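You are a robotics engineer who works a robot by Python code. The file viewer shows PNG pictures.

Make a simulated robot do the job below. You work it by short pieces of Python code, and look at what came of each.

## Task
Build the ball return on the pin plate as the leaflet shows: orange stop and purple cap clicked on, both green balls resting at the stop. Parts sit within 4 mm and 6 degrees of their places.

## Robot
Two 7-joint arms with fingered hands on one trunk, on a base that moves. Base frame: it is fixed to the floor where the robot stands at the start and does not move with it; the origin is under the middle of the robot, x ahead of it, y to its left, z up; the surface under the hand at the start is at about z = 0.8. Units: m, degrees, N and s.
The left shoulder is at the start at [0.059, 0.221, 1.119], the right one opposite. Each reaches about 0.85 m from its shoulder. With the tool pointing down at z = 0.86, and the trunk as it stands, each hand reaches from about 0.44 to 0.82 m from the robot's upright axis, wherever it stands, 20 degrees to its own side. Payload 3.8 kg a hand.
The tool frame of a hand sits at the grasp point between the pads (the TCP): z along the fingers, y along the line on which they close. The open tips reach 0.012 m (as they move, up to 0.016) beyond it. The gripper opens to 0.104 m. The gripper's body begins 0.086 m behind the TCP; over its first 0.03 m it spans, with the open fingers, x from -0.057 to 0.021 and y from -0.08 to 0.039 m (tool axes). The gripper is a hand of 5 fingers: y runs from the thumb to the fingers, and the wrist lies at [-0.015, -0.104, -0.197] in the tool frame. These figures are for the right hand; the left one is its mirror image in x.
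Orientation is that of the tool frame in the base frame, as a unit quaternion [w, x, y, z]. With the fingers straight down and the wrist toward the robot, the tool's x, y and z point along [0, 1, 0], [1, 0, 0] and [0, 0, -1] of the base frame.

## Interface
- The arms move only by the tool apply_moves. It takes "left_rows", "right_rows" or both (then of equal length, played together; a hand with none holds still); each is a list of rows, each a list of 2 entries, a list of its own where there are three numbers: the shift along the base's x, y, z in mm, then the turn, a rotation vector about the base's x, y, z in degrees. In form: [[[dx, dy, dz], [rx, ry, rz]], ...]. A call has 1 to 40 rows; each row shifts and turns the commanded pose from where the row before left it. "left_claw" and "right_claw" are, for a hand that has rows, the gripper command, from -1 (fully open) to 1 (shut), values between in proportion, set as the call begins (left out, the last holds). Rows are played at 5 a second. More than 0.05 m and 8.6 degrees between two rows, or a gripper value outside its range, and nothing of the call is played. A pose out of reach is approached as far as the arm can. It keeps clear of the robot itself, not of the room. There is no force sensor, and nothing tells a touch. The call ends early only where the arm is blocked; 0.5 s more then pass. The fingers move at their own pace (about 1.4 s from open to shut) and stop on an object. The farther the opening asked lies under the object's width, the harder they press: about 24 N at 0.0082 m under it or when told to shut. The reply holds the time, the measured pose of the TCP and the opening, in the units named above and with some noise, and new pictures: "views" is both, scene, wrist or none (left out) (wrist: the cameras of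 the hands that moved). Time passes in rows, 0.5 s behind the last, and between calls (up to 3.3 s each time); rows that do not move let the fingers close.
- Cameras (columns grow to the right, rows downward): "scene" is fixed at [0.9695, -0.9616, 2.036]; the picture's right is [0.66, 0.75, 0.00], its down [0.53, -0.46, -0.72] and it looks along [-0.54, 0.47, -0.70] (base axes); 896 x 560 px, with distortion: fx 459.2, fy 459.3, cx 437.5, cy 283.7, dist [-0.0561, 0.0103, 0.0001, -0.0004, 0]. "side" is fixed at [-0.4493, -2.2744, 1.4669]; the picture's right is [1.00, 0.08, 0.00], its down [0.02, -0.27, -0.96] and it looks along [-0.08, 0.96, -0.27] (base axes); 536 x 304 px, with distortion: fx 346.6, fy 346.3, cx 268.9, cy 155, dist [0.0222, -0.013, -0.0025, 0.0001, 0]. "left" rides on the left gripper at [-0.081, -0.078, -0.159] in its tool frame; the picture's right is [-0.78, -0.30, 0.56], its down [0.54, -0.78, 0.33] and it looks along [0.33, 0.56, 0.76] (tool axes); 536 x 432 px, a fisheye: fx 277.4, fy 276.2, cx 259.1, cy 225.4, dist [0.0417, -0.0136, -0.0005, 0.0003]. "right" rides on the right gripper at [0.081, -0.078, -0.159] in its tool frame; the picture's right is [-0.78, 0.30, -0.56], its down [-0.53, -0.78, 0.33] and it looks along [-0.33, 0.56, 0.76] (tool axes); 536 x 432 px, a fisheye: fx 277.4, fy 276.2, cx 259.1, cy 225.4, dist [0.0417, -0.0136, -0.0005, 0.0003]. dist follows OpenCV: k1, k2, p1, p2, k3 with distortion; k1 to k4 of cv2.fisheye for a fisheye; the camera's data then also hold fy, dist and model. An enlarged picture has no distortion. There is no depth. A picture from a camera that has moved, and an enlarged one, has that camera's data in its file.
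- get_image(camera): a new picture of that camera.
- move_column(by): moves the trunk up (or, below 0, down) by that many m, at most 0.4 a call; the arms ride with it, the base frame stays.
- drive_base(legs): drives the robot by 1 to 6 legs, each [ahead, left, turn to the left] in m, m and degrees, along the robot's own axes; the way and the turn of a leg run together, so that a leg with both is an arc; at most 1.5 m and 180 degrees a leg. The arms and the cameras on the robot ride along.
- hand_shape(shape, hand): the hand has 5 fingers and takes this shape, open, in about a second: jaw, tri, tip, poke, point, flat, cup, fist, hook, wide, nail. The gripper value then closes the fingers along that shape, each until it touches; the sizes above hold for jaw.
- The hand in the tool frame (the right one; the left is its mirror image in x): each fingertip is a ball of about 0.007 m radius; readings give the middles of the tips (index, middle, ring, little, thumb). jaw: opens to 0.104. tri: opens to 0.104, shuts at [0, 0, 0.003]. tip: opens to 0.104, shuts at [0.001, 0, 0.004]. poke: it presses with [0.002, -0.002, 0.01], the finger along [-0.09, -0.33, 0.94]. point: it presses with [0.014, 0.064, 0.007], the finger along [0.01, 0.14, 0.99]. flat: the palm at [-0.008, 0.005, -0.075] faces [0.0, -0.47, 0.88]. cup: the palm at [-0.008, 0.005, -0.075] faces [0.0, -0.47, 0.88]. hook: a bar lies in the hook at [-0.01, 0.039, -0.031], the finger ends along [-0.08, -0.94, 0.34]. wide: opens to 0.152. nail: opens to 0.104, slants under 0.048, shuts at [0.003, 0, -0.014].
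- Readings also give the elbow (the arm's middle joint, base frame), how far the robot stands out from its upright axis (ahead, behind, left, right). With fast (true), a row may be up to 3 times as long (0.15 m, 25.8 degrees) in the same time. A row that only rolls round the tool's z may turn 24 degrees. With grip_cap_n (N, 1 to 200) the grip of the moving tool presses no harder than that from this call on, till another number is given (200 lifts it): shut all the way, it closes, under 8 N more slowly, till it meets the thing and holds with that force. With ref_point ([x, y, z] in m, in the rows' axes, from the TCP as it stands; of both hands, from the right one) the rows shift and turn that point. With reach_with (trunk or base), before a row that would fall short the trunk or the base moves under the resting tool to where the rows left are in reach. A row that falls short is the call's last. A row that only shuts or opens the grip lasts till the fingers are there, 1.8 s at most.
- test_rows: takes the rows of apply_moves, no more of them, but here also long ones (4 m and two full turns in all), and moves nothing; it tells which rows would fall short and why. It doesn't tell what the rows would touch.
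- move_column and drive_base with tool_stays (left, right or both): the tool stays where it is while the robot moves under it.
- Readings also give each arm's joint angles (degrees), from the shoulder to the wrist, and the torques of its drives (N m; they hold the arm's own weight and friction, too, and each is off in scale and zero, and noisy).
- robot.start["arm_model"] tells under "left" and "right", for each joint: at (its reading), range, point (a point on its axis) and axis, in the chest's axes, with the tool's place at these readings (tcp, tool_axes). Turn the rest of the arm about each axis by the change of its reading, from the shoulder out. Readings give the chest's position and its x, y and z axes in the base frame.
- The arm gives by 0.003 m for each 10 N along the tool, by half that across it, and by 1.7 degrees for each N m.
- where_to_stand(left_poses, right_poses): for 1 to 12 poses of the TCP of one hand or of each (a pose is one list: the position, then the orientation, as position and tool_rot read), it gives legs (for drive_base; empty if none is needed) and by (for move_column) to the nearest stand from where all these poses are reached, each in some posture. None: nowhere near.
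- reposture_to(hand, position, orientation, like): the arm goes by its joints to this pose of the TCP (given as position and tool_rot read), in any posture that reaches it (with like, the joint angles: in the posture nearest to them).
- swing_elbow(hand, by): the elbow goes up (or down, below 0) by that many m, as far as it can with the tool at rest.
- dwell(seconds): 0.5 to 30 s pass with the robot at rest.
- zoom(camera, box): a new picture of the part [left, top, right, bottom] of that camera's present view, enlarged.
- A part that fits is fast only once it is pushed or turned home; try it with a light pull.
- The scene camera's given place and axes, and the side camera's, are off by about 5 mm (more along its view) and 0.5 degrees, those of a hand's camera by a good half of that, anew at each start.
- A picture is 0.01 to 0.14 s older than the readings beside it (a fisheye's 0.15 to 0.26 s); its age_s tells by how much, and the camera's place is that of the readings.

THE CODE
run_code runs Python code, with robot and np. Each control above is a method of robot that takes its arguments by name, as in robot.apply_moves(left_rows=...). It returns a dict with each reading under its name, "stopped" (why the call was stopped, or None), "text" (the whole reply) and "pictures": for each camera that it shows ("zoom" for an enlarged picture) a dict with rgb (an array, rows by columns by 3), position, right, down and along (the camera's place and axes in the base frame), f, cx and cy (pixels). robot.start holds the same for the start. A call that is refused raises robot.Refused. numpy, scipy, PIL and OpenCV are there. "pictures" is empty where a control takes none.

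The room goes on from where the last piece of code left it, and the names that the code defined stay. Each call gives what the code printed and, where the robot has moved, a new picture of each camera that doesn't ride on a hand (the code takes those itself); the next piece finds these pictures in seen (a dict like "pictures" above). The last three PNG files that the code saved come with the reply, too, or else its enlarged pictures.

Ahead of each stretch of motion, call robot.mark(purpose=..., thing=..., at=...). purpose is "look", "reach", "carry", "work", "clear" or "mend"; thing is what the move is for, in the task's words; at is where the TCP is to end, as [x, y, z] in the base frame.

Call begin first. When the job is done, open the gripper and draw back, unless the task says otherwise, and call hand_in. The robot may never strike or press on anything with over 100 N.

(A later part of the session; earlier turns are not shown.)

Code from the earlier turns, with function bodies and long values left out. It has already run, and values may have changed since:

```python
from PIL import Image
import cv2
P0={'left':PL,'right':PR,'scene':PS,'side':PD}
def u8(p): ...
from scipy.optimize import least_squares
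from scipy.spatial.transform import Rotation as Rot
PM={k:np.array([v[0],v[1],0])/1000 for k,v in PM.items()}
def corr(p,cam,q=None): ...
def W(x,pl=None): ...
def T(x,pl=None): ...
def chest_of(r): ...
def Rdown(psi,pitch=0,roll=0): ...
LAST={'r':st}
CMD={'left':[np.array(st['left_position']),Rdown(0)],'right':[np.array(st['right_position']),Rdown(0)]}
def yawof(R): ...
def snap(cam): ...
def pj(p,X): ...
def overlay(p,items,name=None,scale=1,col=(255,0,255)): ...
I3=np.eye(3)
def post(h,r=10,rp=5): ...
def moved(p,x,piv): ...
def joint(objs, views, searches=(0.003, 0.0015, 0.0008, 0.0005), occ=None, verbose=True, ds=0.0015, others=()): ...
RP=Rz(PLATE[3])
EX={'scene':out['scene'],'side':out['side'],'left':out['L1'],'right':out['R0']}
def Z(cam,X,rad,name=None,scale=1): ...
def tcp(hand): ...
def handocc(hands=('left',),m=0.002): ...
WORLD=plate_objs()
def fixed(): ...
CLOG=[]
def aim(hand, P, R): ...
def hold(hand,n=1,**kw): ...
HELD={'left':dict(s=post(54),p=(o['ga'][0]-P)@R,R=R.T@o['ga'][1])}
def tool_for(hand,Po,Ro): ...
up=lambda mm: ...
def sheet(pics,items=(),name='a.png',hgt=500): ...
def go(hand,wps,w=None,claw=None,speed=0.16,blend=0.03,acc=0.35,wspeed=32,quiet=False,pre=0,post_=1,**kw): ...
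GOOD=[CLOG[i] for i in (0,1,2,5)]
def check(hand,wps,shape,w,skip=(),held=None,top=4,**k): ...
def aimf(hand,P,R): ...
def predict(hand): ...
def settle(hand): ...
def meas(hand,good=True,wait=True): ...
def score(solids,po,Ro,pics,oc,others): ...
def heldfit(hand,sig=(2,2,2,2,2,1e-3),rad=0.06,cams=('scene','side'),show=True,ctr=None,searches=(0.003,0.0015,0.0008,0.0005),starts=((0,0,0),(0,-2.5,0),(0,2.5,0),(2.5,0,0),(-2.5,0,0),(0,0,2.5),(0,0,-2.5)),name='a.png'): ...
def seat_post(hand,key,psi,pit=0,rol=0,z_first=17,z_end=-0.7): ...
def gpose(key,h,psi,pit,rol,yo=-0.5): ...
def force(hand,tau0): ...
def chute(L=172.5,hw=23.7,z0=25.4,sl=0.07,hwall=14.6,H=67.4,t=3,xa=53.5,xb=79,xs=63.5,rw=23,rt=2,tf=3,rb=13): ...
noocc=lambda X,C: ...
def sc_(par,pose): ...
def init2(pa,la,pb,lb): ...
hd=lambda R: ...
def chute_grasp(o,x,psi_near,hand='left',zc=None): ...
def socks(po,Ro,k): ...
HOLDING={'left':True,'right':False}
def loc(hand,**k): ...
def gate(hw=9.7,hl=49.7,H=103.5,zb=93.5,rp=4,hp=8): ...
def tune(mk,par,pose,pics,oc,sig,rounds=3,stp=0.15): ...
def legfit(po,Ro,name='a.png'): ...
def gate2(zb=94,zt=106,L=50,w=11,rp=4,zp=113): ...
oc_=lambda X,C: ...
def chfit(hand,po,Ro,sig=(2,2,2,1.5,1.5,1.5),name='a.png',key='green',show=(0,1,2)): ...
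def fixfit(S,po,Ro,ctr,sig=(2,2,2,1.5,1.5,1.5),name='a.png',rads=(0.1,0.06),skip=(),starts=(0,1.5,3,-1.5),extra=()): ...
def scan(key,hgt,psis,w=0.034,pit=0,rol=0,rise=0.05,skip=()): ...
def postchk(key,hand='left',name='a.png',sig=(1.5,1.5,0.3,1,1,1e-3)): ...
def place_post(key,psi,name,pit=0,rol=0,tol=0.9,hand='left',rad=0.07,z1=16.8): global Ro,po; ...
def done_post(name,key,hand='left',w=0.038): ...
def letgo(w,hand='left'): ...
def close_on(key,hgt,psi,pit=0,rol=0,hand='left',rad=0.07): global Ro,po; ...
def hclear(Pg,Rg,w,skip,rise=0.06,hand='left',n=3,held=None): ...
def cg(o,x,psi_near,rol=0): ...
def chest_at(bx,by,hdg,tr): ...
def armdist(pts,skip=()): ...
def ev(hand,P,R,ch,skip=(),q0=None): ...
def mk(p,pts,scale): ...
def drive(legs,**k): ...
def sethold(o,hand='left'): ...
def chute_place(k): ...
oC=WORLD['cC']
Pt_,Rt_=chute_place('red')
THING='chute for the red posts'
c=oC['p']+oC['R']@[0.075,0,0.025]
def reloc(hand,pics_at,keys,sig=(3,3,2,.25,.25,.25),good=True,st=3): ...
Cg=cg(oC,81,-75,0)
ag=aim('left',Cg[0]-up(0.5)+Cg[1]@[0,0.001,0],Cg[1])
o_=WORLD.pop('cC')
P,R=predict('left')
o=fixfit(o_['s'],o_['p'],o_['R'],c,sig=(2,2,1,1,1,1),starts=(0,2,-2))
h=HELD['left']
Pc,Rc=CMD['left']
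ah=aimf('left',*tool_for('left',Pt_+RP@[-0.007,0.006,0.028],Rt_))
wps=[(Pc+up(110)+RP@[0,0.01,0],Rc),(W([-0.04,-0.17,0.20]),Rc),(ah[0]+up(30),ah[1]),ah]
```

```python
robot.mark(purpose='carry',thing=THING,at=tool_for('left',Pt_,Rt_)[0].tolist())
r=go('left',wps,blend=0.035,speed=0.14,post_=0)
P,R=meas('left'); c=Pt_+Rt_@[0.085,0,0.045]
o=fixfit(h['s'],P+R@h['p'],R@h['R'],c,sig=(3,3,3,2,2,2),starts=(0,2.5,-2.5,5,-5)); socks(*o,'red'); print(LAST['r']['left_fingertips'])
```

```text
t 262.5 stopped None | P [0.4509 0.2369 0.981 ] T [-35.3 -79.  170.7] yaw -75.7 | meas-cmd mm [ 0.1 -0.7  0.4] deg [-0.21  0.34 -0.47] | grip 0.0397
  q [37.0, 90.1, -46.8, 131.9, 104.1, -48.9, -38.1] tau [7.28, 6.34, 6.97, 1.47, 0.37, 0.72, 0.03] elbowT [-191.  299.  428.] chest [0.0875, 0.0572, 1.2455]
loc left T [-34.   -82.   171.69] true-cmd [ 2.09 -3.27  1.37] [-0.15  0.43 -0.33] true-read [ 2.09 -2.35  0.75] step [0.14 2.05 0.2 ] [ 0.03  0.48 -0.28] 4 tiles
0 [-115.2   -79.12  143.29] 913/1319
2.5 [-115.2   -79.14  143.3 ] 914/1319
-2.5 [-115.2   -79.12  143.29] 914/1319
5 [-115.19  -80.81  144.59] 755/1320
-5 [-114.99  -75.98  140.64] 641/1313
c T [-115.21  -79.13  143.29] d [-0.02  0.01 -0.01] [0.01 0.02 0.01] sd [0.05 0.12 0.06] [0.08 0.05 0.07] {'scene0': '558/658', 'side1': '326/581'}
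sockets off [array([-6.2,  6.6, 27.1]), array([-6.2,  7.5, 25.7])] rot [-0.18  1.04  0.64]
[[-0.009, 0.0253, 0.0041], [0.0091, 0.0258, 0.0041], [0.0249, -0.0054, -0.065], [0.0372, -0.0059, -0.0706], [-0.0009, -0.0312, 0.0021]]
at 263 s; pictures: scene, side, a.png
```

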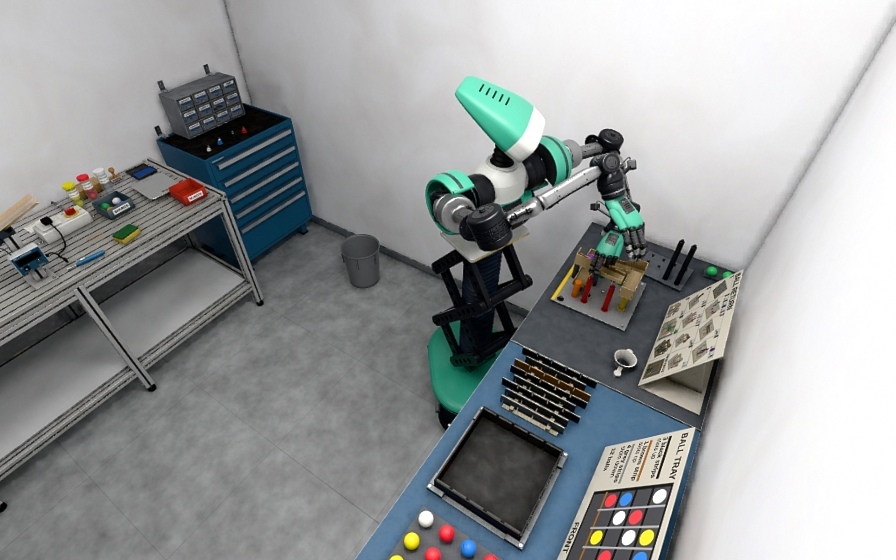

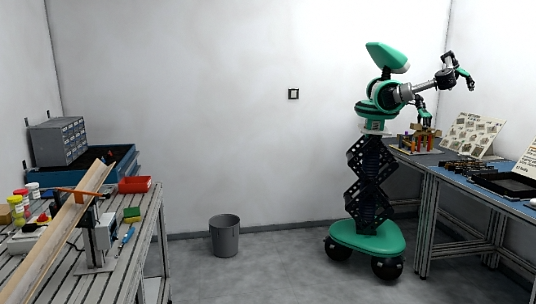

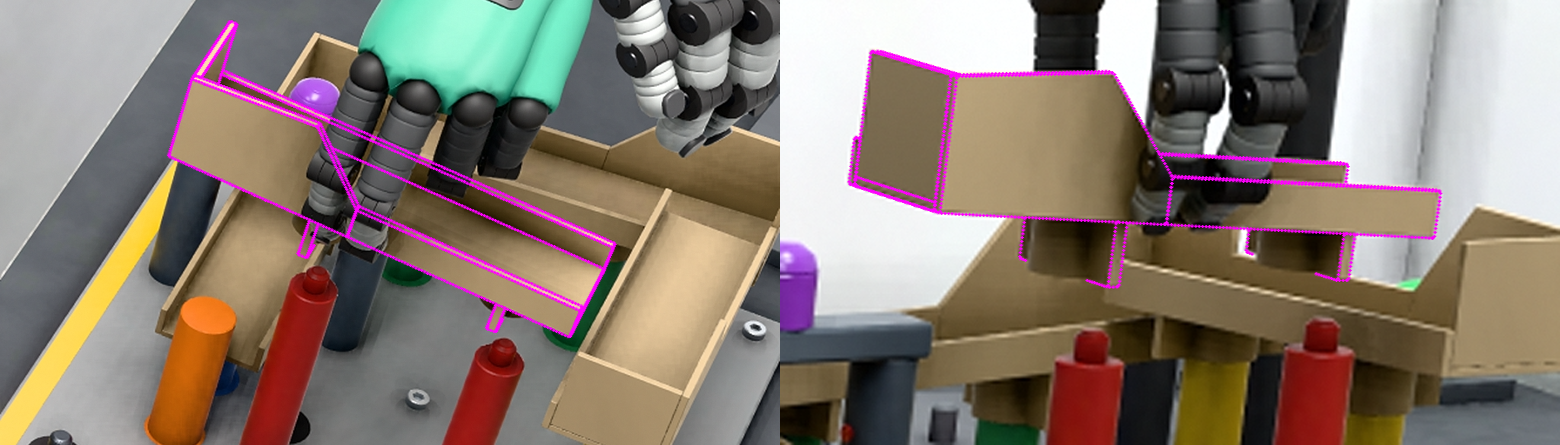

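```python
sethold(o)
pp=[Z('scene',W([-0.005,-0.085,0.07]),0.075),Z('side',W([-0.005,-0.085,0.07]),0.075)]
oy=joint({k:dict(s=WORLD[k]['s'],p=WORLD[k]['p'],R=WORLD[k]['R'],sig=(.5,.5,.3,1,1,1e-3)) for k in ('R1','R2')},{p['cam']:dict(pics=[p]) for p in pp},occ=handocc(('left','right')),searches=(0.001,0.0005),others=[(h['s'],*o)])
print({k:(T(v[0]+v[1]@[0,0,0.122])*1000).round(2) for k,v in oy.items()})
a1=aim('left',*tool_for('left',Pt_+RP@[-0.0035,0.002,0.015],Rt_)); a2=aim('left',*tool_for('left',Pt_+RP@[-0.0008,0,0.012],Rt_))
r=go('left',[a1,a2],speed=0.025,blend=0.003,acc=0.2,wspeed=10,post_=0)
P,R=meas('left'); c=Pt_+Rt_@[0.085,0,0.03]
o=fixfit(h['s'],P+R@h['p'],R@h['R'],c,starts=(0,2,-2)); socks(*o,'red')
```

```text
R1 T [ 35.06 -85.38   0.73] d [ 0.3  -0.06 -0.06] [-0.38 -0.13  0.  ] sd [0.09 0.18 0.15] [0.13 0.07 0.  ] {'scene': '139/228', 'side': '80/219'}
R2 T [-44.89 -85.55   0.86] d [ 0.27 -0.23 -0.06] [-0.52 -0.09 -0.  ] sd [0.09 0.17 0.15] [0.13 0.07 0.  ] {'scene': '171/227', 'side': '102/216'}
{'R1': array([ 35.16, -83.94, 122.72]), 'R2': array([-44.92, -84.73, 122.86])}
t 264.3 stopped None | P [0.4572 0.2333 0.9655] T [-30.1 -84.1 155.2] yaw -76.2 | meas-cmd mm [-0.1  1.  -0.3] deg [ 0.13  0.47 -0.3 ] | grip 0.0397
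  q [36.2, 87.0, -47.7, 130.7, 99.6, -48.8, -37.1] tau [6.78, 6.57, 7.12, 2.0, 0.49, 0.8, -0.07] elbowT [-183.  296.  414.] chest [0.0876, 0.0571, 1.2455]
loc left T [-29.   -88.11 156.98] true-cmd [ 2.04 -2.51  1.49] [ 0.13  0.34 -0.23] true-read [ 2.21 -3.44  1.54] step [-0.15  0.97  0.71] [0.3  0.08 0.  ] 3 tiles
0 [-109.34  -84.3   127.06] 868/1267
2 [-109.35  -84.3   127.07] 868/1267
-2 [-109.34  -84.27  127.05] 867/1267
c T [-109.35  -84.32  127.06] d [ 0.01 -0.02 -0.  ] [0.   0.   0.01] sd [0.05 0.12 0.07] [0.08 0.05 0.07] {'scene0': '506/619', 'side1': '300/585'}
sockets off [array([-0.3,  0.9, 12.1]), array([-0.3,  1.3, 12.2])] rot [ 0.19 -0.05  0.23]
at 265 s; pictures: scene, side, a.png
```

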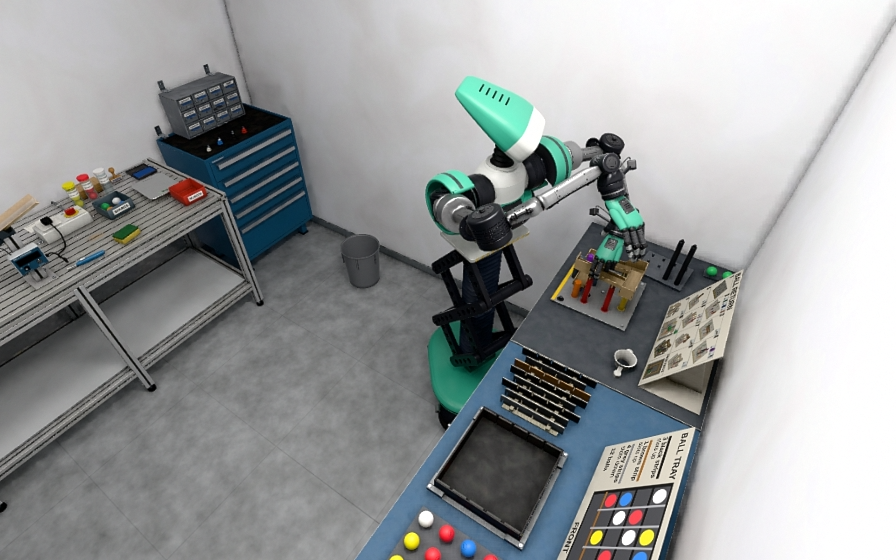

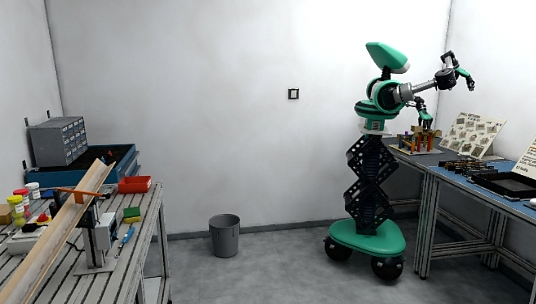

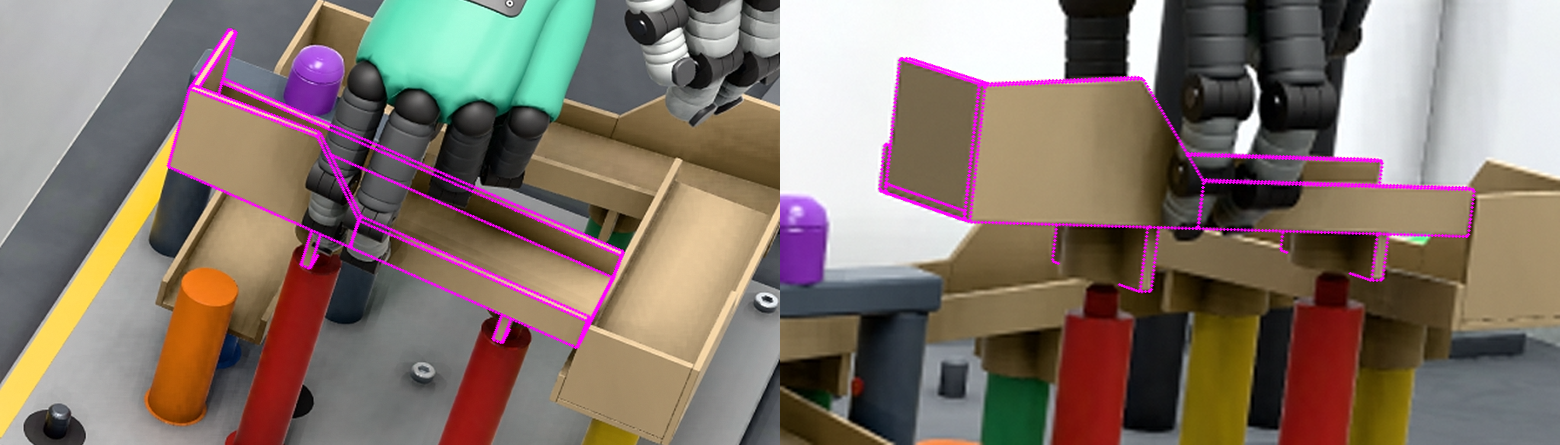

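```python
tau0=np.array(LAST['r']['left_joint torques']); Pc,Rc=CMD['left']
P1=Pc+RP@[0.0001,-0.0007,-0.0006]
r=go('left',[(P1,Rc),(P1-up(12.6),Rc)],speed=0.02,blend=0.001,acc=0.2,post_=0)
robot.dwell(seconds=0.5); print(force('left',tau0))
o=fixfit(h['s'],Pt_,Rt_,Pt_+Rt_@[0.085,0,0.02],starts=(0,2,5)); socks(*o,'red')
cf=np.array([0.70,0.09,0.82]); pf=[Z('scene',cf,0.05),Z('side',cf,0.05)]; snap('right'); pf.append(Z('right',cf,0.08)); sheet(pf,[],'b.png')
```

```text
t 266.0 stopped None | P [0.4578 0.2318 0.9542] T [-29.9 -85.8 143.9] yaw -76.2 | meas-cmd mm [0.2 0.2 1.6] deg [ 0.03  0.34 -0.3 ] | grip 0.0397
  q [35.1, 85.8, -48.6, 130.0, 97.7, -47.8, -37.2] tau [7.09, 6.47, 6.42, 2.17, 0.33, 0.45, 0.01] elbowT [-181.  294.  406.] chest [0.0873, 0.0571, 1.2455]
[0.9    0.5288 1.5754]
0 [-109.38  -85.73  115.25] 913/1387
2 [-109.38  -85.75  115.26] 913/1387
5 [-109.36  -87.4   116.56] 753/1373
c T [-109.39  -85.77  115.26] d [ 0.   -0.04  0.01] [-0.01  0.01  0.02] sd [0.05 0.13 0.07] [0.08 0.05 0.07] {'scene0': '525/666', 'side1': '317/614'}
sockets off [array([-0.4, -0.6,  0.2]), array([-0.4, -0.4,  0.2])] rot [0.13 0.01 0.15]
at 266 s; pictures: scene, side, a.png, b.png
```

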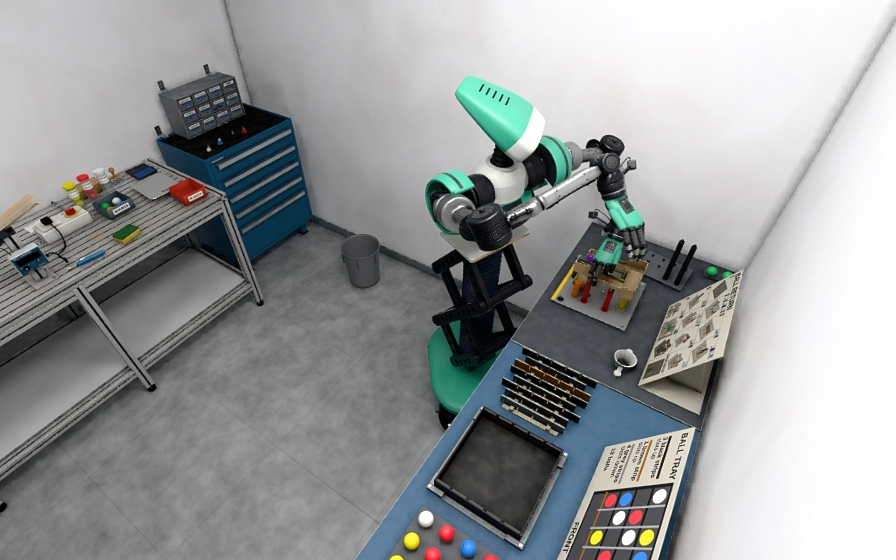

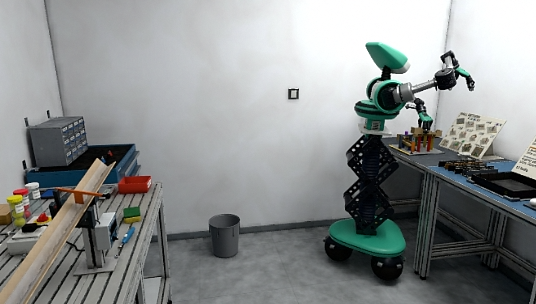

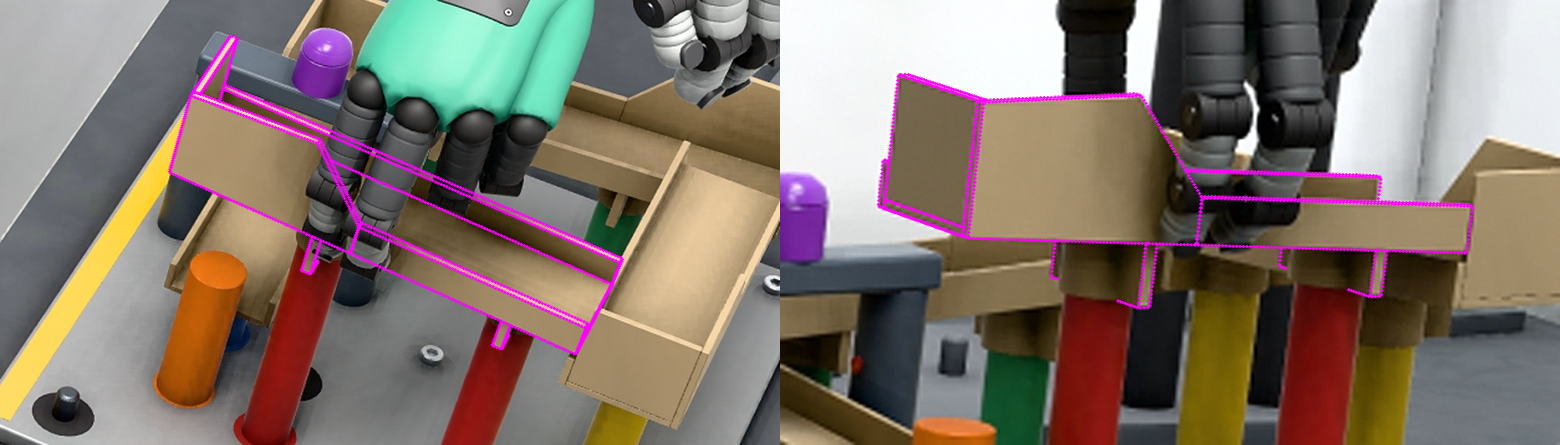

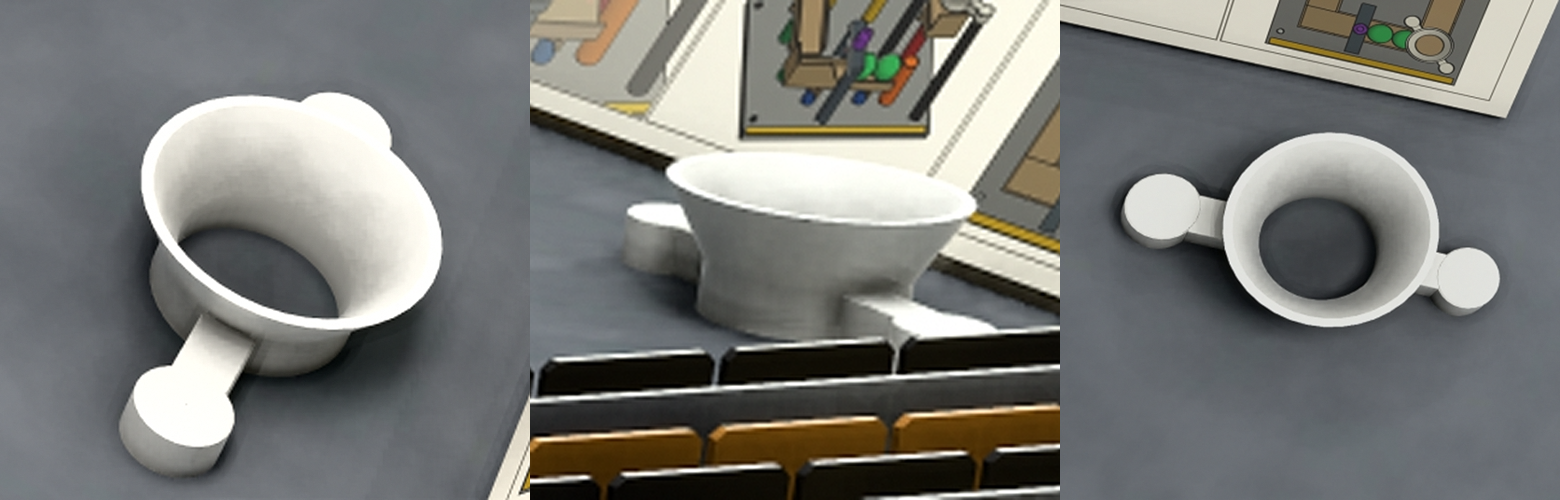

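```python
WORLD['CR']=dict(s=h['s'],p=o[0].copy(),R=o[1].copy())
ch=chest_of(LAST['r']); q0=LAST['r']['left_joint angles']
for key in ('k2','k1'):
    WORLD['tmp']=dict(s=post(187),p=W(PM[key])+up(0.9),R=I3)
    for rol in (0,-12):
        for psi in (-30,-45,-60,-75,-90) if key=='k2' else (-15,-30,-45,-60,-75):
            P_,R_=gpose('tmp',175,psi,0,rol,yo=-2.5)
            print(key,psi,rol,hclear(P_,R_,0.034,('tmp','pin_'+key),n=1),ev('left',P_,R_,ch,skip=('tmp',),q0=q0),'|',ev('left',P_+up(25),R_,ch,skip=('tmp',),q0=q0))
    WORLD.pop('tmp')
for key in ('ka','kb'):
    for rol in (0,-12):
        for psi in (-60,-45,-30,15,45,60,75):
            P_,R_=gpose(key,175,psi,0,rol); print(key,psi,rol,hclear(P_,R_,0.036,(key,),n=1),ev('left',P_,R_,ch,q0=q0 if psi<20 else None))
```

```text
k2 -30 0 [('CR', 18.3)] ERR303 q4 143 q6 -52 m1 (48, 'wall') | ERR338 q4 143 q6 -48 m1 (46, 'wall')
k2 -45 0 [('CR', 16.0)] ERR222 q4 143 q6 -45 m1 (50, 'wall') | ERR243 q4 143 q6 -43 m1 (47, 'wall')
k2 -60 0 [('CR', 9.9)] ERR140 q4 143 q6 -43 m1 (55, 'wall') | ERR154 q4 143 q6 -44 m1 (52, 'wall')
k2 -75 0 [('CR', 4.8)] ERR68 q4 143 q6 -47 m1 (62, 'wall') | ERR79 q4 143 q6 -49 m1 (60, 'wall')
k2 -90 0 [('CR', -1.2)] ERR5 q4 143 q6 -55 m1 (73, 'wall') | ERR14 q4 143 q6 -58 m1 (72, 'wall')
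k2 -30 -12 [('CR', 14.3)] ERR218 q4 143 q6 -37 m1 (48, 'wall') | ERR244 q4 143 q6 -36 m1 (46, 'wall')
k2 -45 -12 [('CR', 12.6)] ERR120 q4 143 q6 -38 m1 (52, 'wall') | ERR137 q4 143 q6 -39 m1 (50, 'wall')
k2 -60 -12 [('CR', 6.4)] ERR39 q4 143 q6 -44 m1 (60, 'wall') | ERR52 q4 143 q6 -46 m1 (58, 'wall')
k2 -75 -12 [('CR', 2.3)] ok q4 140 q6 -53 m3 (71, 'wall') | ok q4 141 q6 -56 m2 (70, 'wall')
k2 -90 -12 [('CR', -2.9)] ok q4 134 q6 -65 m9 (90, 'wall') | ok q4 135 q6 -68 m8 (90, 'wall')
k1 -15 0 [('CR', 18.6)] ERR148 q4 143 q6 -49 m1 (44, 'wall') | ERR163 q4 143 q6 -49 m1 (43, 'wall')
k1 -30 0 [('CR', 18.2)] ERR95 q4 143 q6 -37 m1 (46, 'wall') | ERR109 q4 143 q6 -38 m1 (46, 'wall')
k1 -45 0 [('CR', 16.6)] ERR33 q4 143 q6 -31 m1 (49, 'wall') | ERR44 q4 143 q6 -33 m1 (49, 'wall')
k1 -60 0 [('CR', 15.1)] ok q4 140 q6 -35 m3 (49, 'wall') | ok q4 141 q6 -38 m2 (47, 'wall')
k1 -75 0 [('CR', 14.9)] ok q4 134 q6 -44 m9 (50, 'wall') | ok q4 135 q6 -47 m8 (48, 'wall')
k1 -15 -12 [('CR', 16.9)] ERR86 q4 143 q6 -32 m1 (44, 'wall') | ERR102 q4 143 q6 -32 m1 (46, 'wall')
k1 -30 -12 [('CR', 16.7)] ERR11 q4 143 q6 -25 m1 (50, 'wall') | ERR24 q4 143 q6 -28 m1 (50, 'wall')
k1 -45 -12 [('CR', 16.4)] ok q4 137 q6 -33 m6 (48, 'wall') | ok q4 138 q6 -36 m5 (46, 'wall')
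k1 -60 -12 [('CR', 15.8)] ok q4 131 q6 -44 m12 (50, 'wall') | ok q4 132 q6 -47 m11 (48, 'wall')
k1 -75 -12 [('CR', 15.5)] ok q4 125 q6 -57 m18 (57, 'wall') | ok q4 126 q6 -59 m17 (56, 'wall')
ka -60 0 [('kb', 9.5)] ok q4 58 q6 -81 m33 (73, 'wall')
ka -45 0 [('kb', 6.3)] ok q4 69 q6 -65 m40 (65, 'wall')
ka -30 0 [('kb', -4.1)] ok q4 79 q6 -51 m40 (55, 'wall')
ka 15 0 [('kb', -5.0)] ok q4 99 q6 -34 m42 (54, 'wall')
ka 45 0 [('kb', -3.4)] ok q4 103 q6 -59 m40 (55, 'wall')
ka 60 0 [('kb', 5.2)] ok q4 101 q6 -75 m39 (61, 'wall')
ka 75 0 [('kb', 14.6)] ok q4 97 q6 -88 m26 (73, 'wall')
ka -60 -12 [('kb', 1.0)] ok q4 34 q6 -98 m16 (62, 'wall')
ka -45 -12 [('kb', 4.3)] ok q4 51 q6 -84 m30 (59, 'wall')
ka -30 -12 [('kb', -6.2)] ok q4 64 q6 -67 m40 (64, 'wall')
ka 15 -12 [('kb', -4.1)] ok q4 93 q6 -27 m41 (53, 'wall')
ka 45 -12 [('kb', 0.5)] ok q4 104 q6 -38 m39 (57, 'wall')
ka 60 -12 [('kb', 8.7)] ok q4 106 q6 -54 m37 (54, 'wall')
ka 75 -12 [('kb', 17.6)] ok q4 105 q6 -72 m38 (56, 'wall')
kb -60 0 [('ka', 22.7)] ok q4 37 q6 -88 m26 (79, 'wall')
kb -45 0 [('ka', 14.3)] ok q4 53 q6 -75 m39 (86, 'wall')
kb -30 0 [('ka', 6.2)] ok q4 66 q6 -61 m53 (80, 'wall')
kb 15 0 [('ka', -2.1)] ok q4 88 q6 -46 m55 (60, 'wall')
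kb 45 0 [('ka', 6.4)] ok q4 91 q6 -67 m47 (71, 'wall')
kb 60 0 [('ka', 14.4)] ok q4 90 q6 -79 m35 (85, 'wall')
kb 75 0 [('ka', 17.9)] ok q4 85 q6 -89 m25 (102, 'wall')
kb -60 -12 [('ka', 25.1)] ERR171 q4 9 q6 -102 m7 (155, 'wall')
kb -45 -12 [('ka', 18.4)] ok q4 18 q6 -92 m16 (65, 'wall')
kb -30 -12 [('ka', 10.2)] ok q4 46 q6 -77 m37 (70, 'wall')
kb 15 -12 [('ka', -3.1)] ok q4 82 q6 -39 m55 (58, 'wall')
kb 45 -12 [('ka', 2.3)] ok q4 93 q6 -49 m50 (58, 'wall')
kb 60 -12 [('ka', 10.3)] ok q4 95 q6 -63 m48 (63, 'wall')
kb 75 -12 [('ka', 10.1)] ok q4 94 q6 -77 m37 (75, 'wall')
at 266 s; pictures: none, as the robot has not moved
```

```python
KP3={'ka':gpose('ka',175,75,0,0),'kb15':gpose('kb',175,15,0,0),'kb-15':gpose('kb',175,-15,0,0),'kb60':gpose('kb',175,60,0,0),
 'k2':(W([-0.123,-0.123,0.2]),Rdown(-35)),'k1':(W([-0.047,-0.047,0.2]),Rdown(-20)),'hi1':(W([0.0,0.08,0.30]),Rdown(10)),'hi2':(W([-0.01,-0.085,0.355]),Rdown(-25)),'hi3':(W([-0.13,-0.02,0.29]),Rdown(-40))}
KF={'fg':(W([0.166,-0.286,0.025]),Rdown(10)),'fp':(W([-0.085,-0.085,0.24]),Rdown(-30))}
for st in [(0.0,0.05,-5),(0.02,0.05,-5),(0.02,0.06,0),(0.03,0.08,0)]:
    ch=chest_at(*st,0.12); print(st)
    for k,(P_,R_) in KP3.items(): print('    ',k,ev('left',P_,R_,ch,skip=('ka','kb'),q0=q0 if yawof(R_)<0 else None))
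    for tr in (0.12,0.0):
        ch=chest_at(*st,tr); print('    tr',tr,[(k,ev('left',P_,R_,ch)) for k,(P_,R_) in KF.items()])
```

```text
(0.0, 0.05, -5)
     ka ok q4 67 q6 -88 m26 (129, 'wall')
     kb15 ok q4 56 q6 -59 m54 (124, 'wall')
     kb-15 ok q4 34 q6 -63 m32 (118, 'wall')
     kb60 ok q4 55 q6 -76 m38 (156, 'wall')
     k2 ok q4 141 q6 -65 m2 (74, 'wall')
     k1 ok q4 133 q6 -56 m10 (45, 'wall')
     hi1 ok q4 127 q6 -59 m16 (30, 'wall')
     hi2 ok q4 119 q6 -82 m24 (100, 'wall')
     hi3 ERR14 q4 143 q6 -47 m1 (23, 'wall')
    tr 0.12 [('fg', "ok q4 25 q6 -50 m21 (39, 'CR')"), ('fp', "ok q4 138 q6 -68 m5 (59, 'wall')")]
    tr 0.0 [('fg', "ok q4 65 q6 -77 m37 (-25, 'CAP')"), ('fp', "ok q4 138 q6 -84 m5 (75, 'wall')")]
(0.02, 0.05, -5)
     ka ok q4 74 q6 -89 m25 (115, 'wall')
     kb15 ok q4 64 q6 -59 m55 (108, 'wall')
     kb-15 ok q4 46 q6 -62 m44 (118, 'wall')
     kb60 ok q4 64 q6 -78 m36 (138, 'wall')
     k2 ERR30 q4 143 q6 -64 m1 (70, 'wall')
     k1 ok q4 137 q6 -54 m6 (43, 'wall')
     hi1 ok q4 131 q6 -56 m12 (36, 'wall')
     hi2 ok q4 123 q6 -82 m20 (95, 'wall')
     hi3 ERR59 q4 143 q6 -45 m1 (26, 'wall')
    tr 0.12 [('fg', "ok q4 41 q6 -57 m28 (20, 'CR')"), ('fp', "ok q4 142 q6 -64 m1 (52, 'wall')")]
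    tr 0.0 [('fg', "ok q4 72 q6 -80 m34 (-42, 'CAP')"), ('fp', "ok q4 142 q6 -82 m1 (70, 'wall')")]
(0.02, 0.06, 0)
     ka ok q4 70 q6 -90 m24 (118, 'wall')
     kb15 ok q4 60 q6 -61 m53 (112, 'wall')
     kb-15 ok q4 40 q6 -62 m38 (118, 'wall')
     kb60 ok q4 58 q6 -78 m36 (143, 'wall')
     k2 ok q4 141 q6 -71 m2 (77, 'wall')
     k1 ok q4 134 q6 -64 m9 (41, 'wall')
     hi1 ok q4 129 q6 -71 m14 (13, 'wall')
     hi2 ok q4 119 q6 -83 m24 (95, 'wall')
     hi3 ERR25 q4 143 q6 -52 m1 (7, 'wall')
    tr 0.12 [('fg', "ok q4 19 q6 -48 m13 (44, 'CR')"), ('fp', "ok q4 138 q6 -75 m5 (63, 'wall')")]
    tr 0.0 [('fg', "ok q4 63 q6 -77 m30 (-25, 'CAP')"), ('fp', "ok q4 139 q6 -87 m4 (74, 'wall')")]
(0.03, 0.08, 0)
     ka ok q4 75 q6 -92 m22 (94, 'wall')
     kb15 ok q4 67 q6 -62 m52 (84, 'wall')
     kb-15 ok q4 52 q6 -61 m50 (93, 'wall')
     kb60 ok q4 65 q6 -81 m33 (116, 'wall')
     k2 ok q4 142 q6 -75 m1 (76, 'wall')
     k1 ok q4 136 q6 -67 m7 (32, 'wall')
     hi1 ok q4 132 q6 -75 m11 (-3, 'wall')
     hi2 ok q4 121 q6 -84 m22 (86, 'wall')
     hi3 ERR57 q4 143 q6 -55 m1 (-9, 'wall')
    tr 0.12 [('fg', "ok q4 23 q6 -51 m13 (44, 'CR')"), ('fp', "ok q4 140 q6 -78 m3 (58, 'wall')")]
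    tr 0.0 [('fg', "ok q4 64 q6 -79 m29 (-32, 'CAP')"), ('fp', "ok q4 140 q6 -88 m3 (69, 'wall')")]
at 266 s; pictures: none, as the robot has not moved
```

```python
Pc,Rc=CMD['left']
Pg,Rg=gpose('kb',174,-48,0,0,yo=-1.2); ag=aimf('left',Pg,Rg)
wps=[(Pc+up(75),Rc),(W([0.11,0.06,0.245]),Rdown(-60)),(ag[0]+up(60),ag[1]),(ag[0]+up(1),ag[1])]
ok=check('left',wps,'tri',0.064,blend=0.04,top=8)
print(hclear(Pg,Rg,0.064,('kb',)),hclear(Pg,Rg,0.03,('kb',)),hclear(Pg,Rg,0.012,('kb',)))
ch=chest_at(-0.03,0.04,-5,0.12)
for k,(P_,R_) in {'k2':(W([-0.123,-0.123,0.18]),Rdown(-50)),'k2h':(W([-0.123,-0.15,0.26]),Rdown(-50)),'k1':(W([-0.047,-0.047,0.18]),Rdown(-30)),'ka':gpose('ka',175,5,0,0),'ka15':gpose('ka',175,20,0,0),'hi':(W([0.04,0.06,0.335]),Rdown(-45)),'hi2':(W([-0.005,-0.085,0.36]),Rdown(-45))}.items(): print(k,ev('left',P_,R_,ch,skip=('ka','kb'),q0=q0))
```

```text
clear: hand-CR 6.8 @0.00 [0, -39, 2]; hand-kb 19.1 @0.99 [-9, 39, 3]; hand-ka 23.1 @1.00 [-5, -46, -16]; hand-R2 30.3 @0.00 [-9, 39, 3]; hand-CY 38.9 @0.00 [51, 16, -38]; hand-R1 51.9 @0.00 [51, 16, -38]; hand-GATE 53.4 @0.00 [0, -39, 2]; hand-CAP 65.1 @0.00 [-5, -46, -16]
arm: [(53, 'wall'), (108, 'CR'), (146, 'ka')] end q [ 53.  70. -38.  51. 106. -79. -71.] elbowT [-128.  251.  374.] max err 0.0000 min margin 12
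19 rows: every row is in reach
[('ka', 19.6), ('leaflet', 88.7), ('wall', 95.8)] [('ka', 15.1), ('wall', 95.8), ('leaflet', 102.3)] [('ka', 15.0), ('wall', 95.8), ('leaflet', 108.6)]
k2 ok q4 130 q6 -57 m13 (78, 'wall')
k2h ok q4 129 q6 -70 m14 (107, 'wall')
k1 ok q4 123 q6 -51 m20 (55, 'wall')
ka ok q4 57 q6 -56 m55 (108, 'wall')
ka15 ok q4 63 q6 -58 m56 (105, 'wall')
hi ok q4 91 q6 -80 m34 (72, 'wall')
hi2 ok q4 104 q6 -81 m33 (119, 'wall')
at 266 s; pictures: scene, side
```

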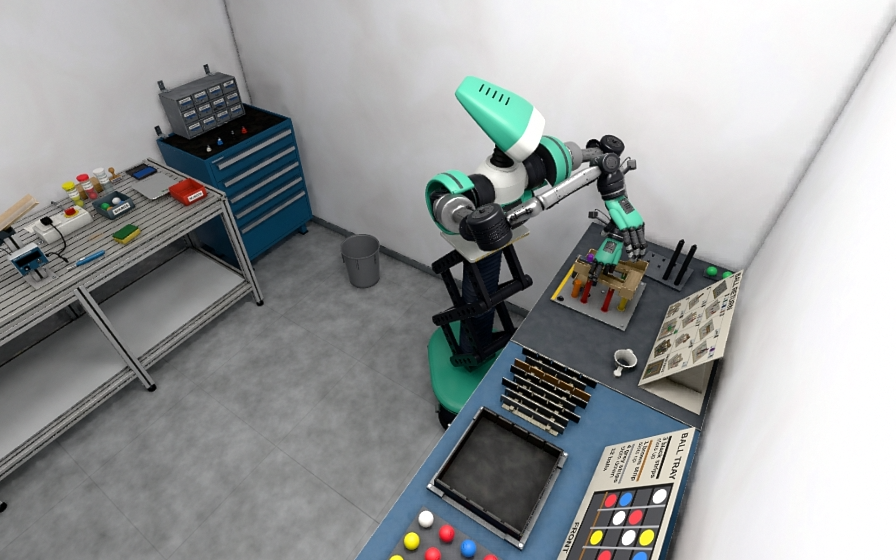

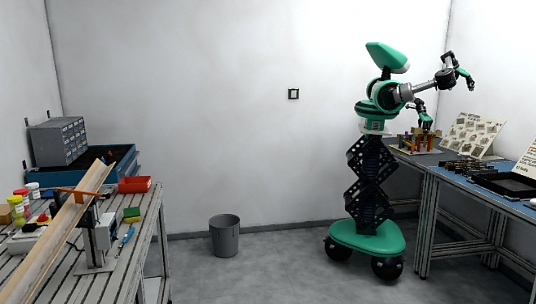

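```python
letgo(0.066); THING='black post'; robot.mark(purpose='reach',thing=THING,at=ag[0].tolist())
r=go('left',wps,blend=0.04,speed=0.17,post_=0); P,R=meas('left'); oo=postchk('kb')
o=fixfit(WORLD['CR']['s'],WORLD['CR']['p'],WORLD['CR']['R'],WORLD['CR']['p']+WORLD['CR']['R']@[0.085,0,0.02],starts=(0,),skip=('CR',),name='b.png'); socks(*o,'red'); WORLD['CR'].update(p=o[0].copy(),R=o[1].copy())
```

```text
t 272.4 stopped None | P [0.6283 0.5854 0.988 ] T [227.4 210.7 177.7] yaw -48.1 | meas-cmd mm [-1.9 -0.   0.2] deg [-0.43  0.32 -0.15] | grip 0.0658
  q [53.9, 70.0, -39.8, 50.2, 107.1, -79.1, -71.4] tau [10.35, 9.06, 6.1, 2.71, 0.72, 0.37, -0.08] elbowT [-126.  253.  376.] chest [0.0875, 0.0572, 1.2454]
loc left T [231.11 207.61 179.47] true-cmd [ 2.49 -2.05  1.95] [-0.33  0.28 -0.06] true-read [ 4.5  -2.11  1.53] step [0.61 1.16 1.28] [-0.1   0.5   0.04] 6 tiles
kb T [229.87 206.68   0.11] d [0.19 0.06 0.11] [0.07 0.08 0.  ] sd [0.09 0.09 0.13] [0.04 0.05 0.  ] {'left': '149/214', 'scene': '170/275', 'side': '93/202'}
post axis at tips in tool [-1.47  0.6   3.01] height 176.4
0 [-108.87  -85.39  115.17] 1222/1723
c T [-108.86  -85.38  115.17] d [ 0.01  0.02 -0.01] [ 0.05  0.01 -0.01] sd [0.05 0.11 0.06] [0.06 0.04 0.06] {'scene0': '788/906', 'side1': '375/742'}
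sockets off [array([ 0.1, -0.5,  0.3]), array([ 0.1, -0.6,  0.4])] rot [-0.05 -0.08 -0.11]
at 273 s; pictures: scene, side, a.png, b.png
```

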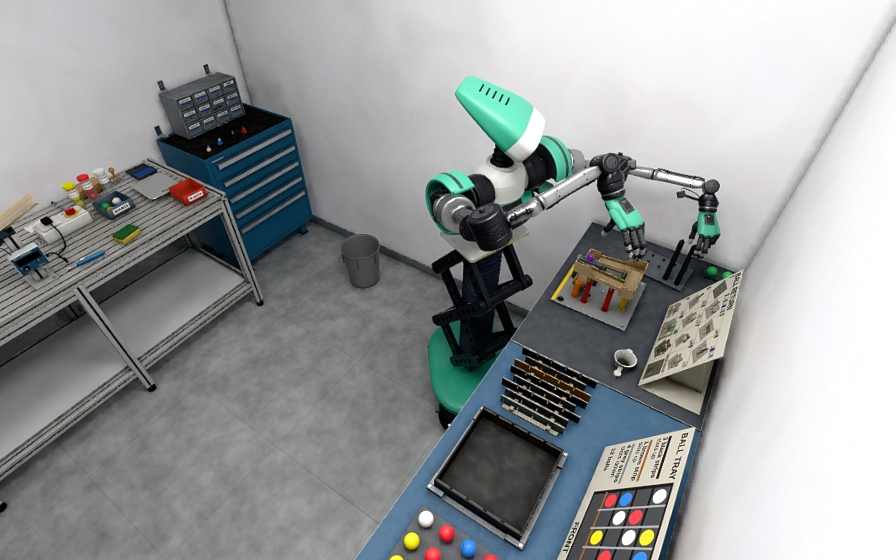

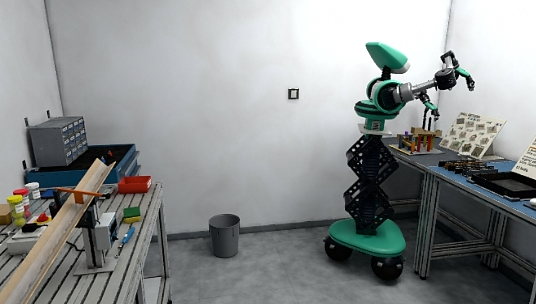

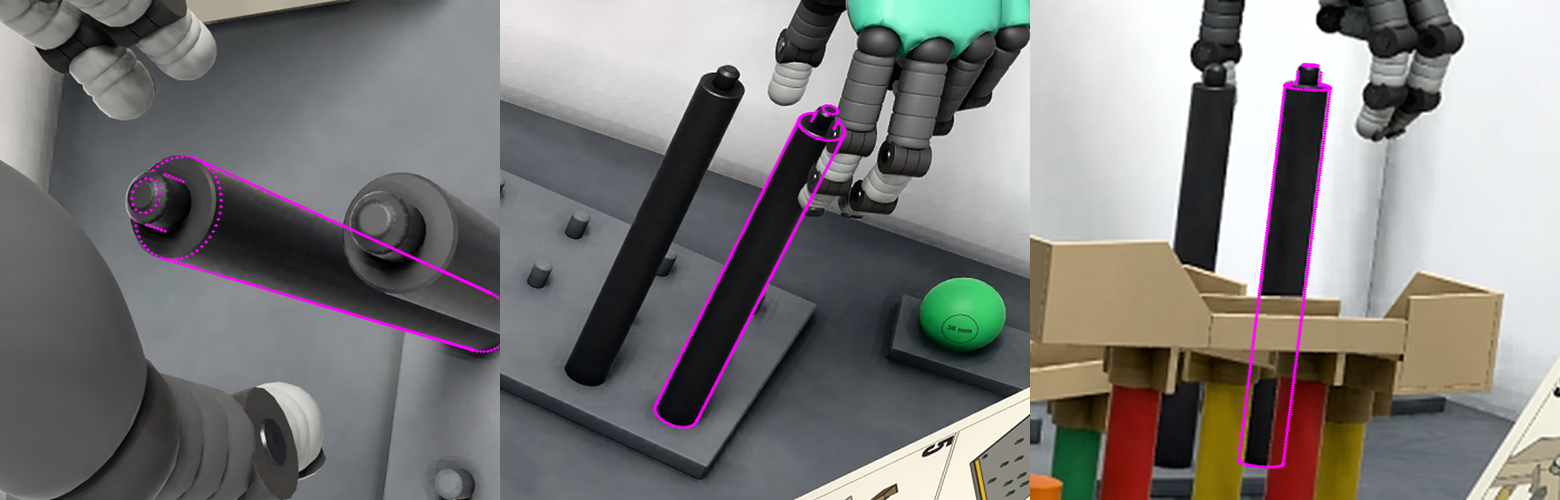

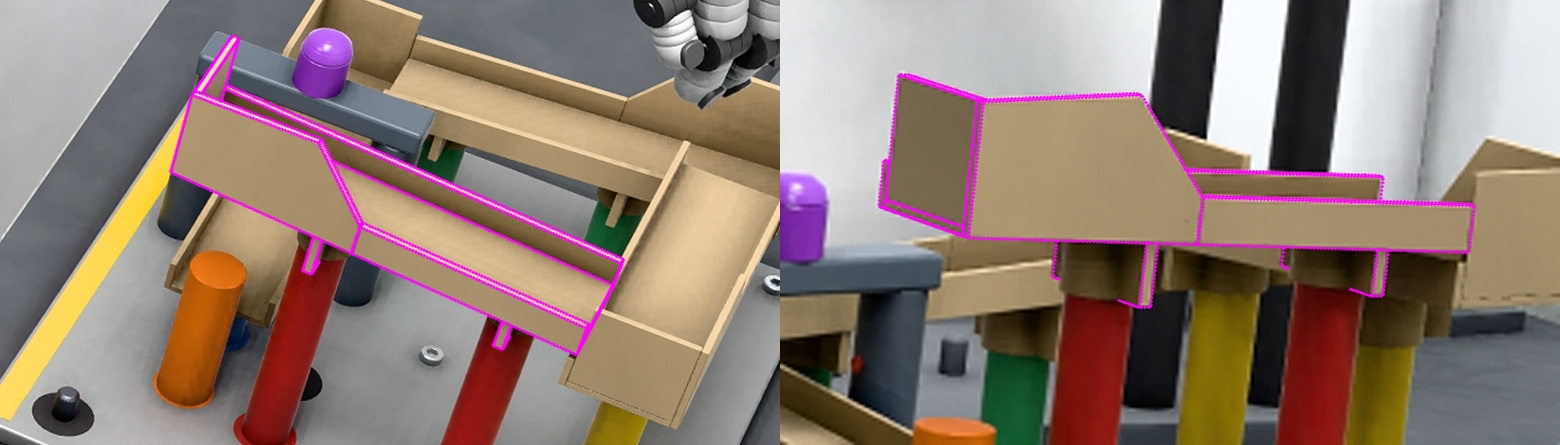

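```python
close_on('kb',174,-48,rad=0.11)
Pc,Rc=CMD['left']
wps=[(Pc+up(60),Rc),(W([0.225,0.15,0.305]),Rc)]
ok=check('left',wps,'tri',0.013,held=HELD['left'],blend=0.03,top=6)
```

```text
t 274.4 stopped None | P [0.6297 0.5833 0.9845] T [228.2 208.3 174.2] yaw -47.9 | meas-cmd mm [-0.5  0.1 -0.8] deg [-0.5   0.09  0.03] | grip 0.0308
  q [52.1, 70.9, -39.4, 52.1, 108.3, -77.5, -71.2] tau [10.67, 8.7, 6.37, 2.47, 0.74, 0.26, -0.05] elbowT [-133.  254.  378.] chest [0.0874, 0.0572, 1.2453]
loc left T [229.98 205.42 177.78] true-cmd [ 1.96 -2.19  2.72] [-0.32  0.05  0.03] true-read [ 2.48 -2.32  3.54] step [-0.96 -0.53  1.64] [ 0.01 -0.23  0.09] 5 tiles
held T [229.51 206.98   0.19] d [ 0.01  0.02 -0.  ] [ 0.01 -0.    0.  ] sd [0.09 0.15 0.14] [0.07 0.05 0.  ] {'left': '121/200', 'scene': '148/255', 'side': '86/185'}
held in tool [ -0.28  -2.06 177.59] tilt(T) [0.13 0.59] yawT -15.22 score 388/661
[[-0.0097, 0.0203, 0.0039], [0.009, 0.0208, 0.0052], [0.0248, -0.0071, -0.0564], [0.0357, -0.0082, -0.0611], [0.0003, -0.0259, 0.0028]]
clear: part-rack -2.6 @0.00 [3, -11, 178]; part-table 7.4 @0.00 [3, -11, 178]; hand-ka 13.9 @0.00 [-5, -24, -16]; part-ka 24.7 @0.00 [-8, -6, -9]; part-leaflet 83.4 @1.00 [4, 7, 178]; part-rpin_b 86.3 @0.04 [6, -9, 178]
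arm: [(83, 'wall'), (142, 'ka'), (201, 'CB')] end q [ 67.  72. -40.  64. 101. -87. -53.] elbowT [-125.  254.  406.] max err 0.0000 min margin 28
8 rows: every row is in reach
at 275 s; pictures: scene, side, a.png
```

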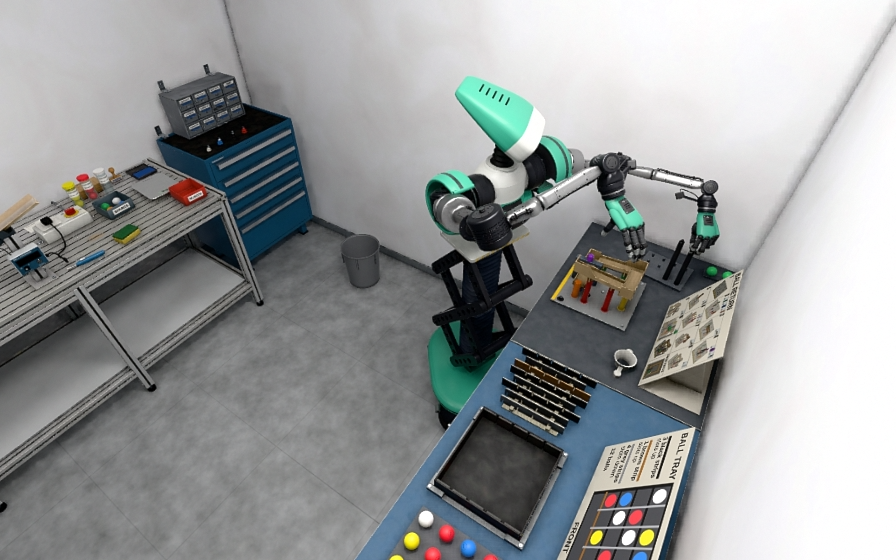

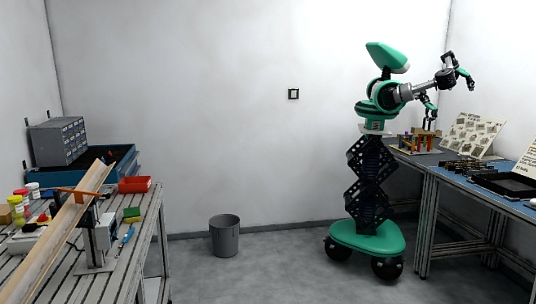

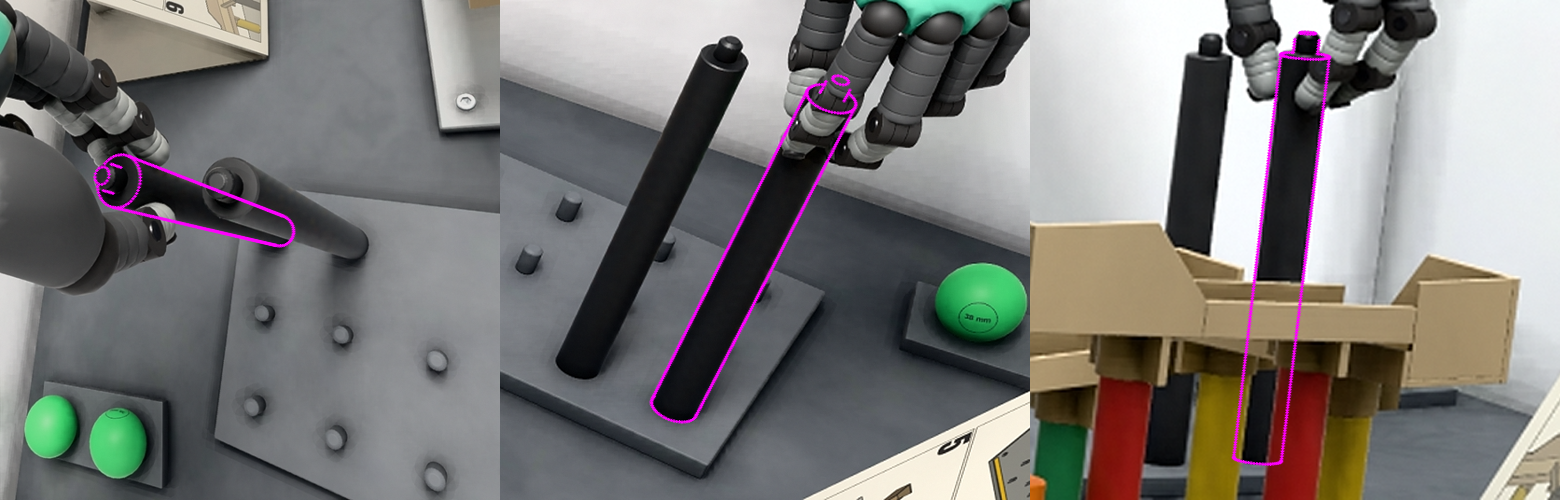

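```python
def ballfit(p,X0):
    im=u8(p).astype(float); g=im[...,1]-0.5*(im[...,0]+im[...,2]); m=(g/(im.sum(2)/3+25)>0.33).astype('uint8'); m=cv2.morphologyEx(m,cv2.MORPH_CLOSE,np.ones((9,9),'uint8'))
    cs,_=cv2.findContours(m,cv2.RETR_EXTERNAL,cv2.CHAIN_APPROX_NONE); u0=pj(p,np.array([X0]))[0]
    c_=max(cs,key=lambda c_:cv2.pointPolygonTest(c_,tuple(map(float,u0)),True))[:,0,:].astype(float)
    D=np.c_[(c_-[p['cx'],p['cy']])/p['f'],np.ones(len(c_))]@np.array([p['right'],p['down'],p['along']]); D/=np.linalg.norm(D,axis=1)[:,None]; return p['position'],D
def balls(views,X0,r0=0.019):
    dat=[ballfit(p,X0) for p in views]
    f=lambda X:np.concatenate([np.linalg.norm(np.cross(X-C_,D),axis=1)-r0 for C_,D in dat])
    s=least_squares(f,X0,loss='cauchy',f_scale=0.0004); print('ball T',(T(s.x)*1000).round(1),'inl',[(abs(np.linalg.norm(np.cross(s.x-C_,D),axis=1)-r0)<0.0005).mean().round(2) for C_,D in dat]); return s.x
BALL=[balls([Z(cm,X0,0.03) for cm in ('left','scene')],X0) for X0 in (W([0.335,0.3465,0.015]),W([0.395,0.351,0.015]))]
robot.mark(purpose='carry',thing=THING,at=W([-0.123,-0.123,0.178]).tolist())
r=go('left',wps,blend=0.03,speed=0.13,post_=0)
if 0.007<r['left_grip_width']<0.02:
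    r=drive([[-0.131,-0.030,0]]); settle('left'); snap('right'); EX['right']=np.zeros(6)
    P,R=loc('left',sig=(6,6,3,.3,.3,.5),searches=(0.006,0.003,0.0015,0.0008,0.0005))
    po,Ro=heldfit('left',rad=0.11,sig=(5,5,2,2,2,1e-3))
```

```text
ball T [336.4 349.2  13.2] inl [np.float64(1.0), np.float64(0.25)]
ball T [396.3 352.8  13.6] inl [np.float64(0.87), np.float64(0.15)]
t 277.6 stopped None | P [0.6424 0.5251 1.1163] T [225.2 148.8 306. ] yaw -47.9 | meas-cmd mm [ 0.5 -1.1  1. ] deg [-0.5   0.09  0.03] | grip 0.0099
  q [65.1, 71.2, -36.4, 64.4, 100.2, -88.0, -52.7] tau [11.37, 6.16, 6.86, 2.55, 0.76, 0.58, -0.07] elbowT [-123.  250.  400.] chest [0.0876, 0.0573, 1.2453]
base [ 0.1025  0.0576 -5.1   ] -> [-0.0311  0.0363 -5.1   ] None
t 279.3 stopped None | P [0.5078 0.5051 1.1173] T [ 90.  164.8 307. ] yaw -48.2 | meas-cmd mm [-0.5  0.2  2. ] deg [-0.46 -0.01 -0.22] | grip 0.0099
  q [65.1, 71.3, -36.4, 64.3, 100.2, -87.9, -52.7] tau [11.23, 6.4, 6.96, 2.99, 0.77, 0.65, -0.04] elbowT [-254.  270.  401.] chest [-0.0483, 0.0375, 1.2446]
loc left T [ 95.09 162.46 306.64] true-cmd [ 4.98 -0.77  1.64] [-0.14  0.19 -0.09] true-read [ 4.5  -3.18  1.91] step [ 1.15 -1.25  0.05] [ 0.02  0.28 -0.04] 6 tiles
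held T [ 89.46 165.79 130.46] d [-0.01  0.01  0.03] [ 0.    0.01 -0.  ] sd [0.1  0.16 0.18] [0.09 0.06 0.  ] {'left': '92/207', 'scene': '104/230', 'side': '145/273'}
held in tool [ -4.13  -5.28 176.18] tilt(T) [1.54 0.08] yawT -15.34 score 383/772
at 280 s; pictures: scene, side, a.png
```

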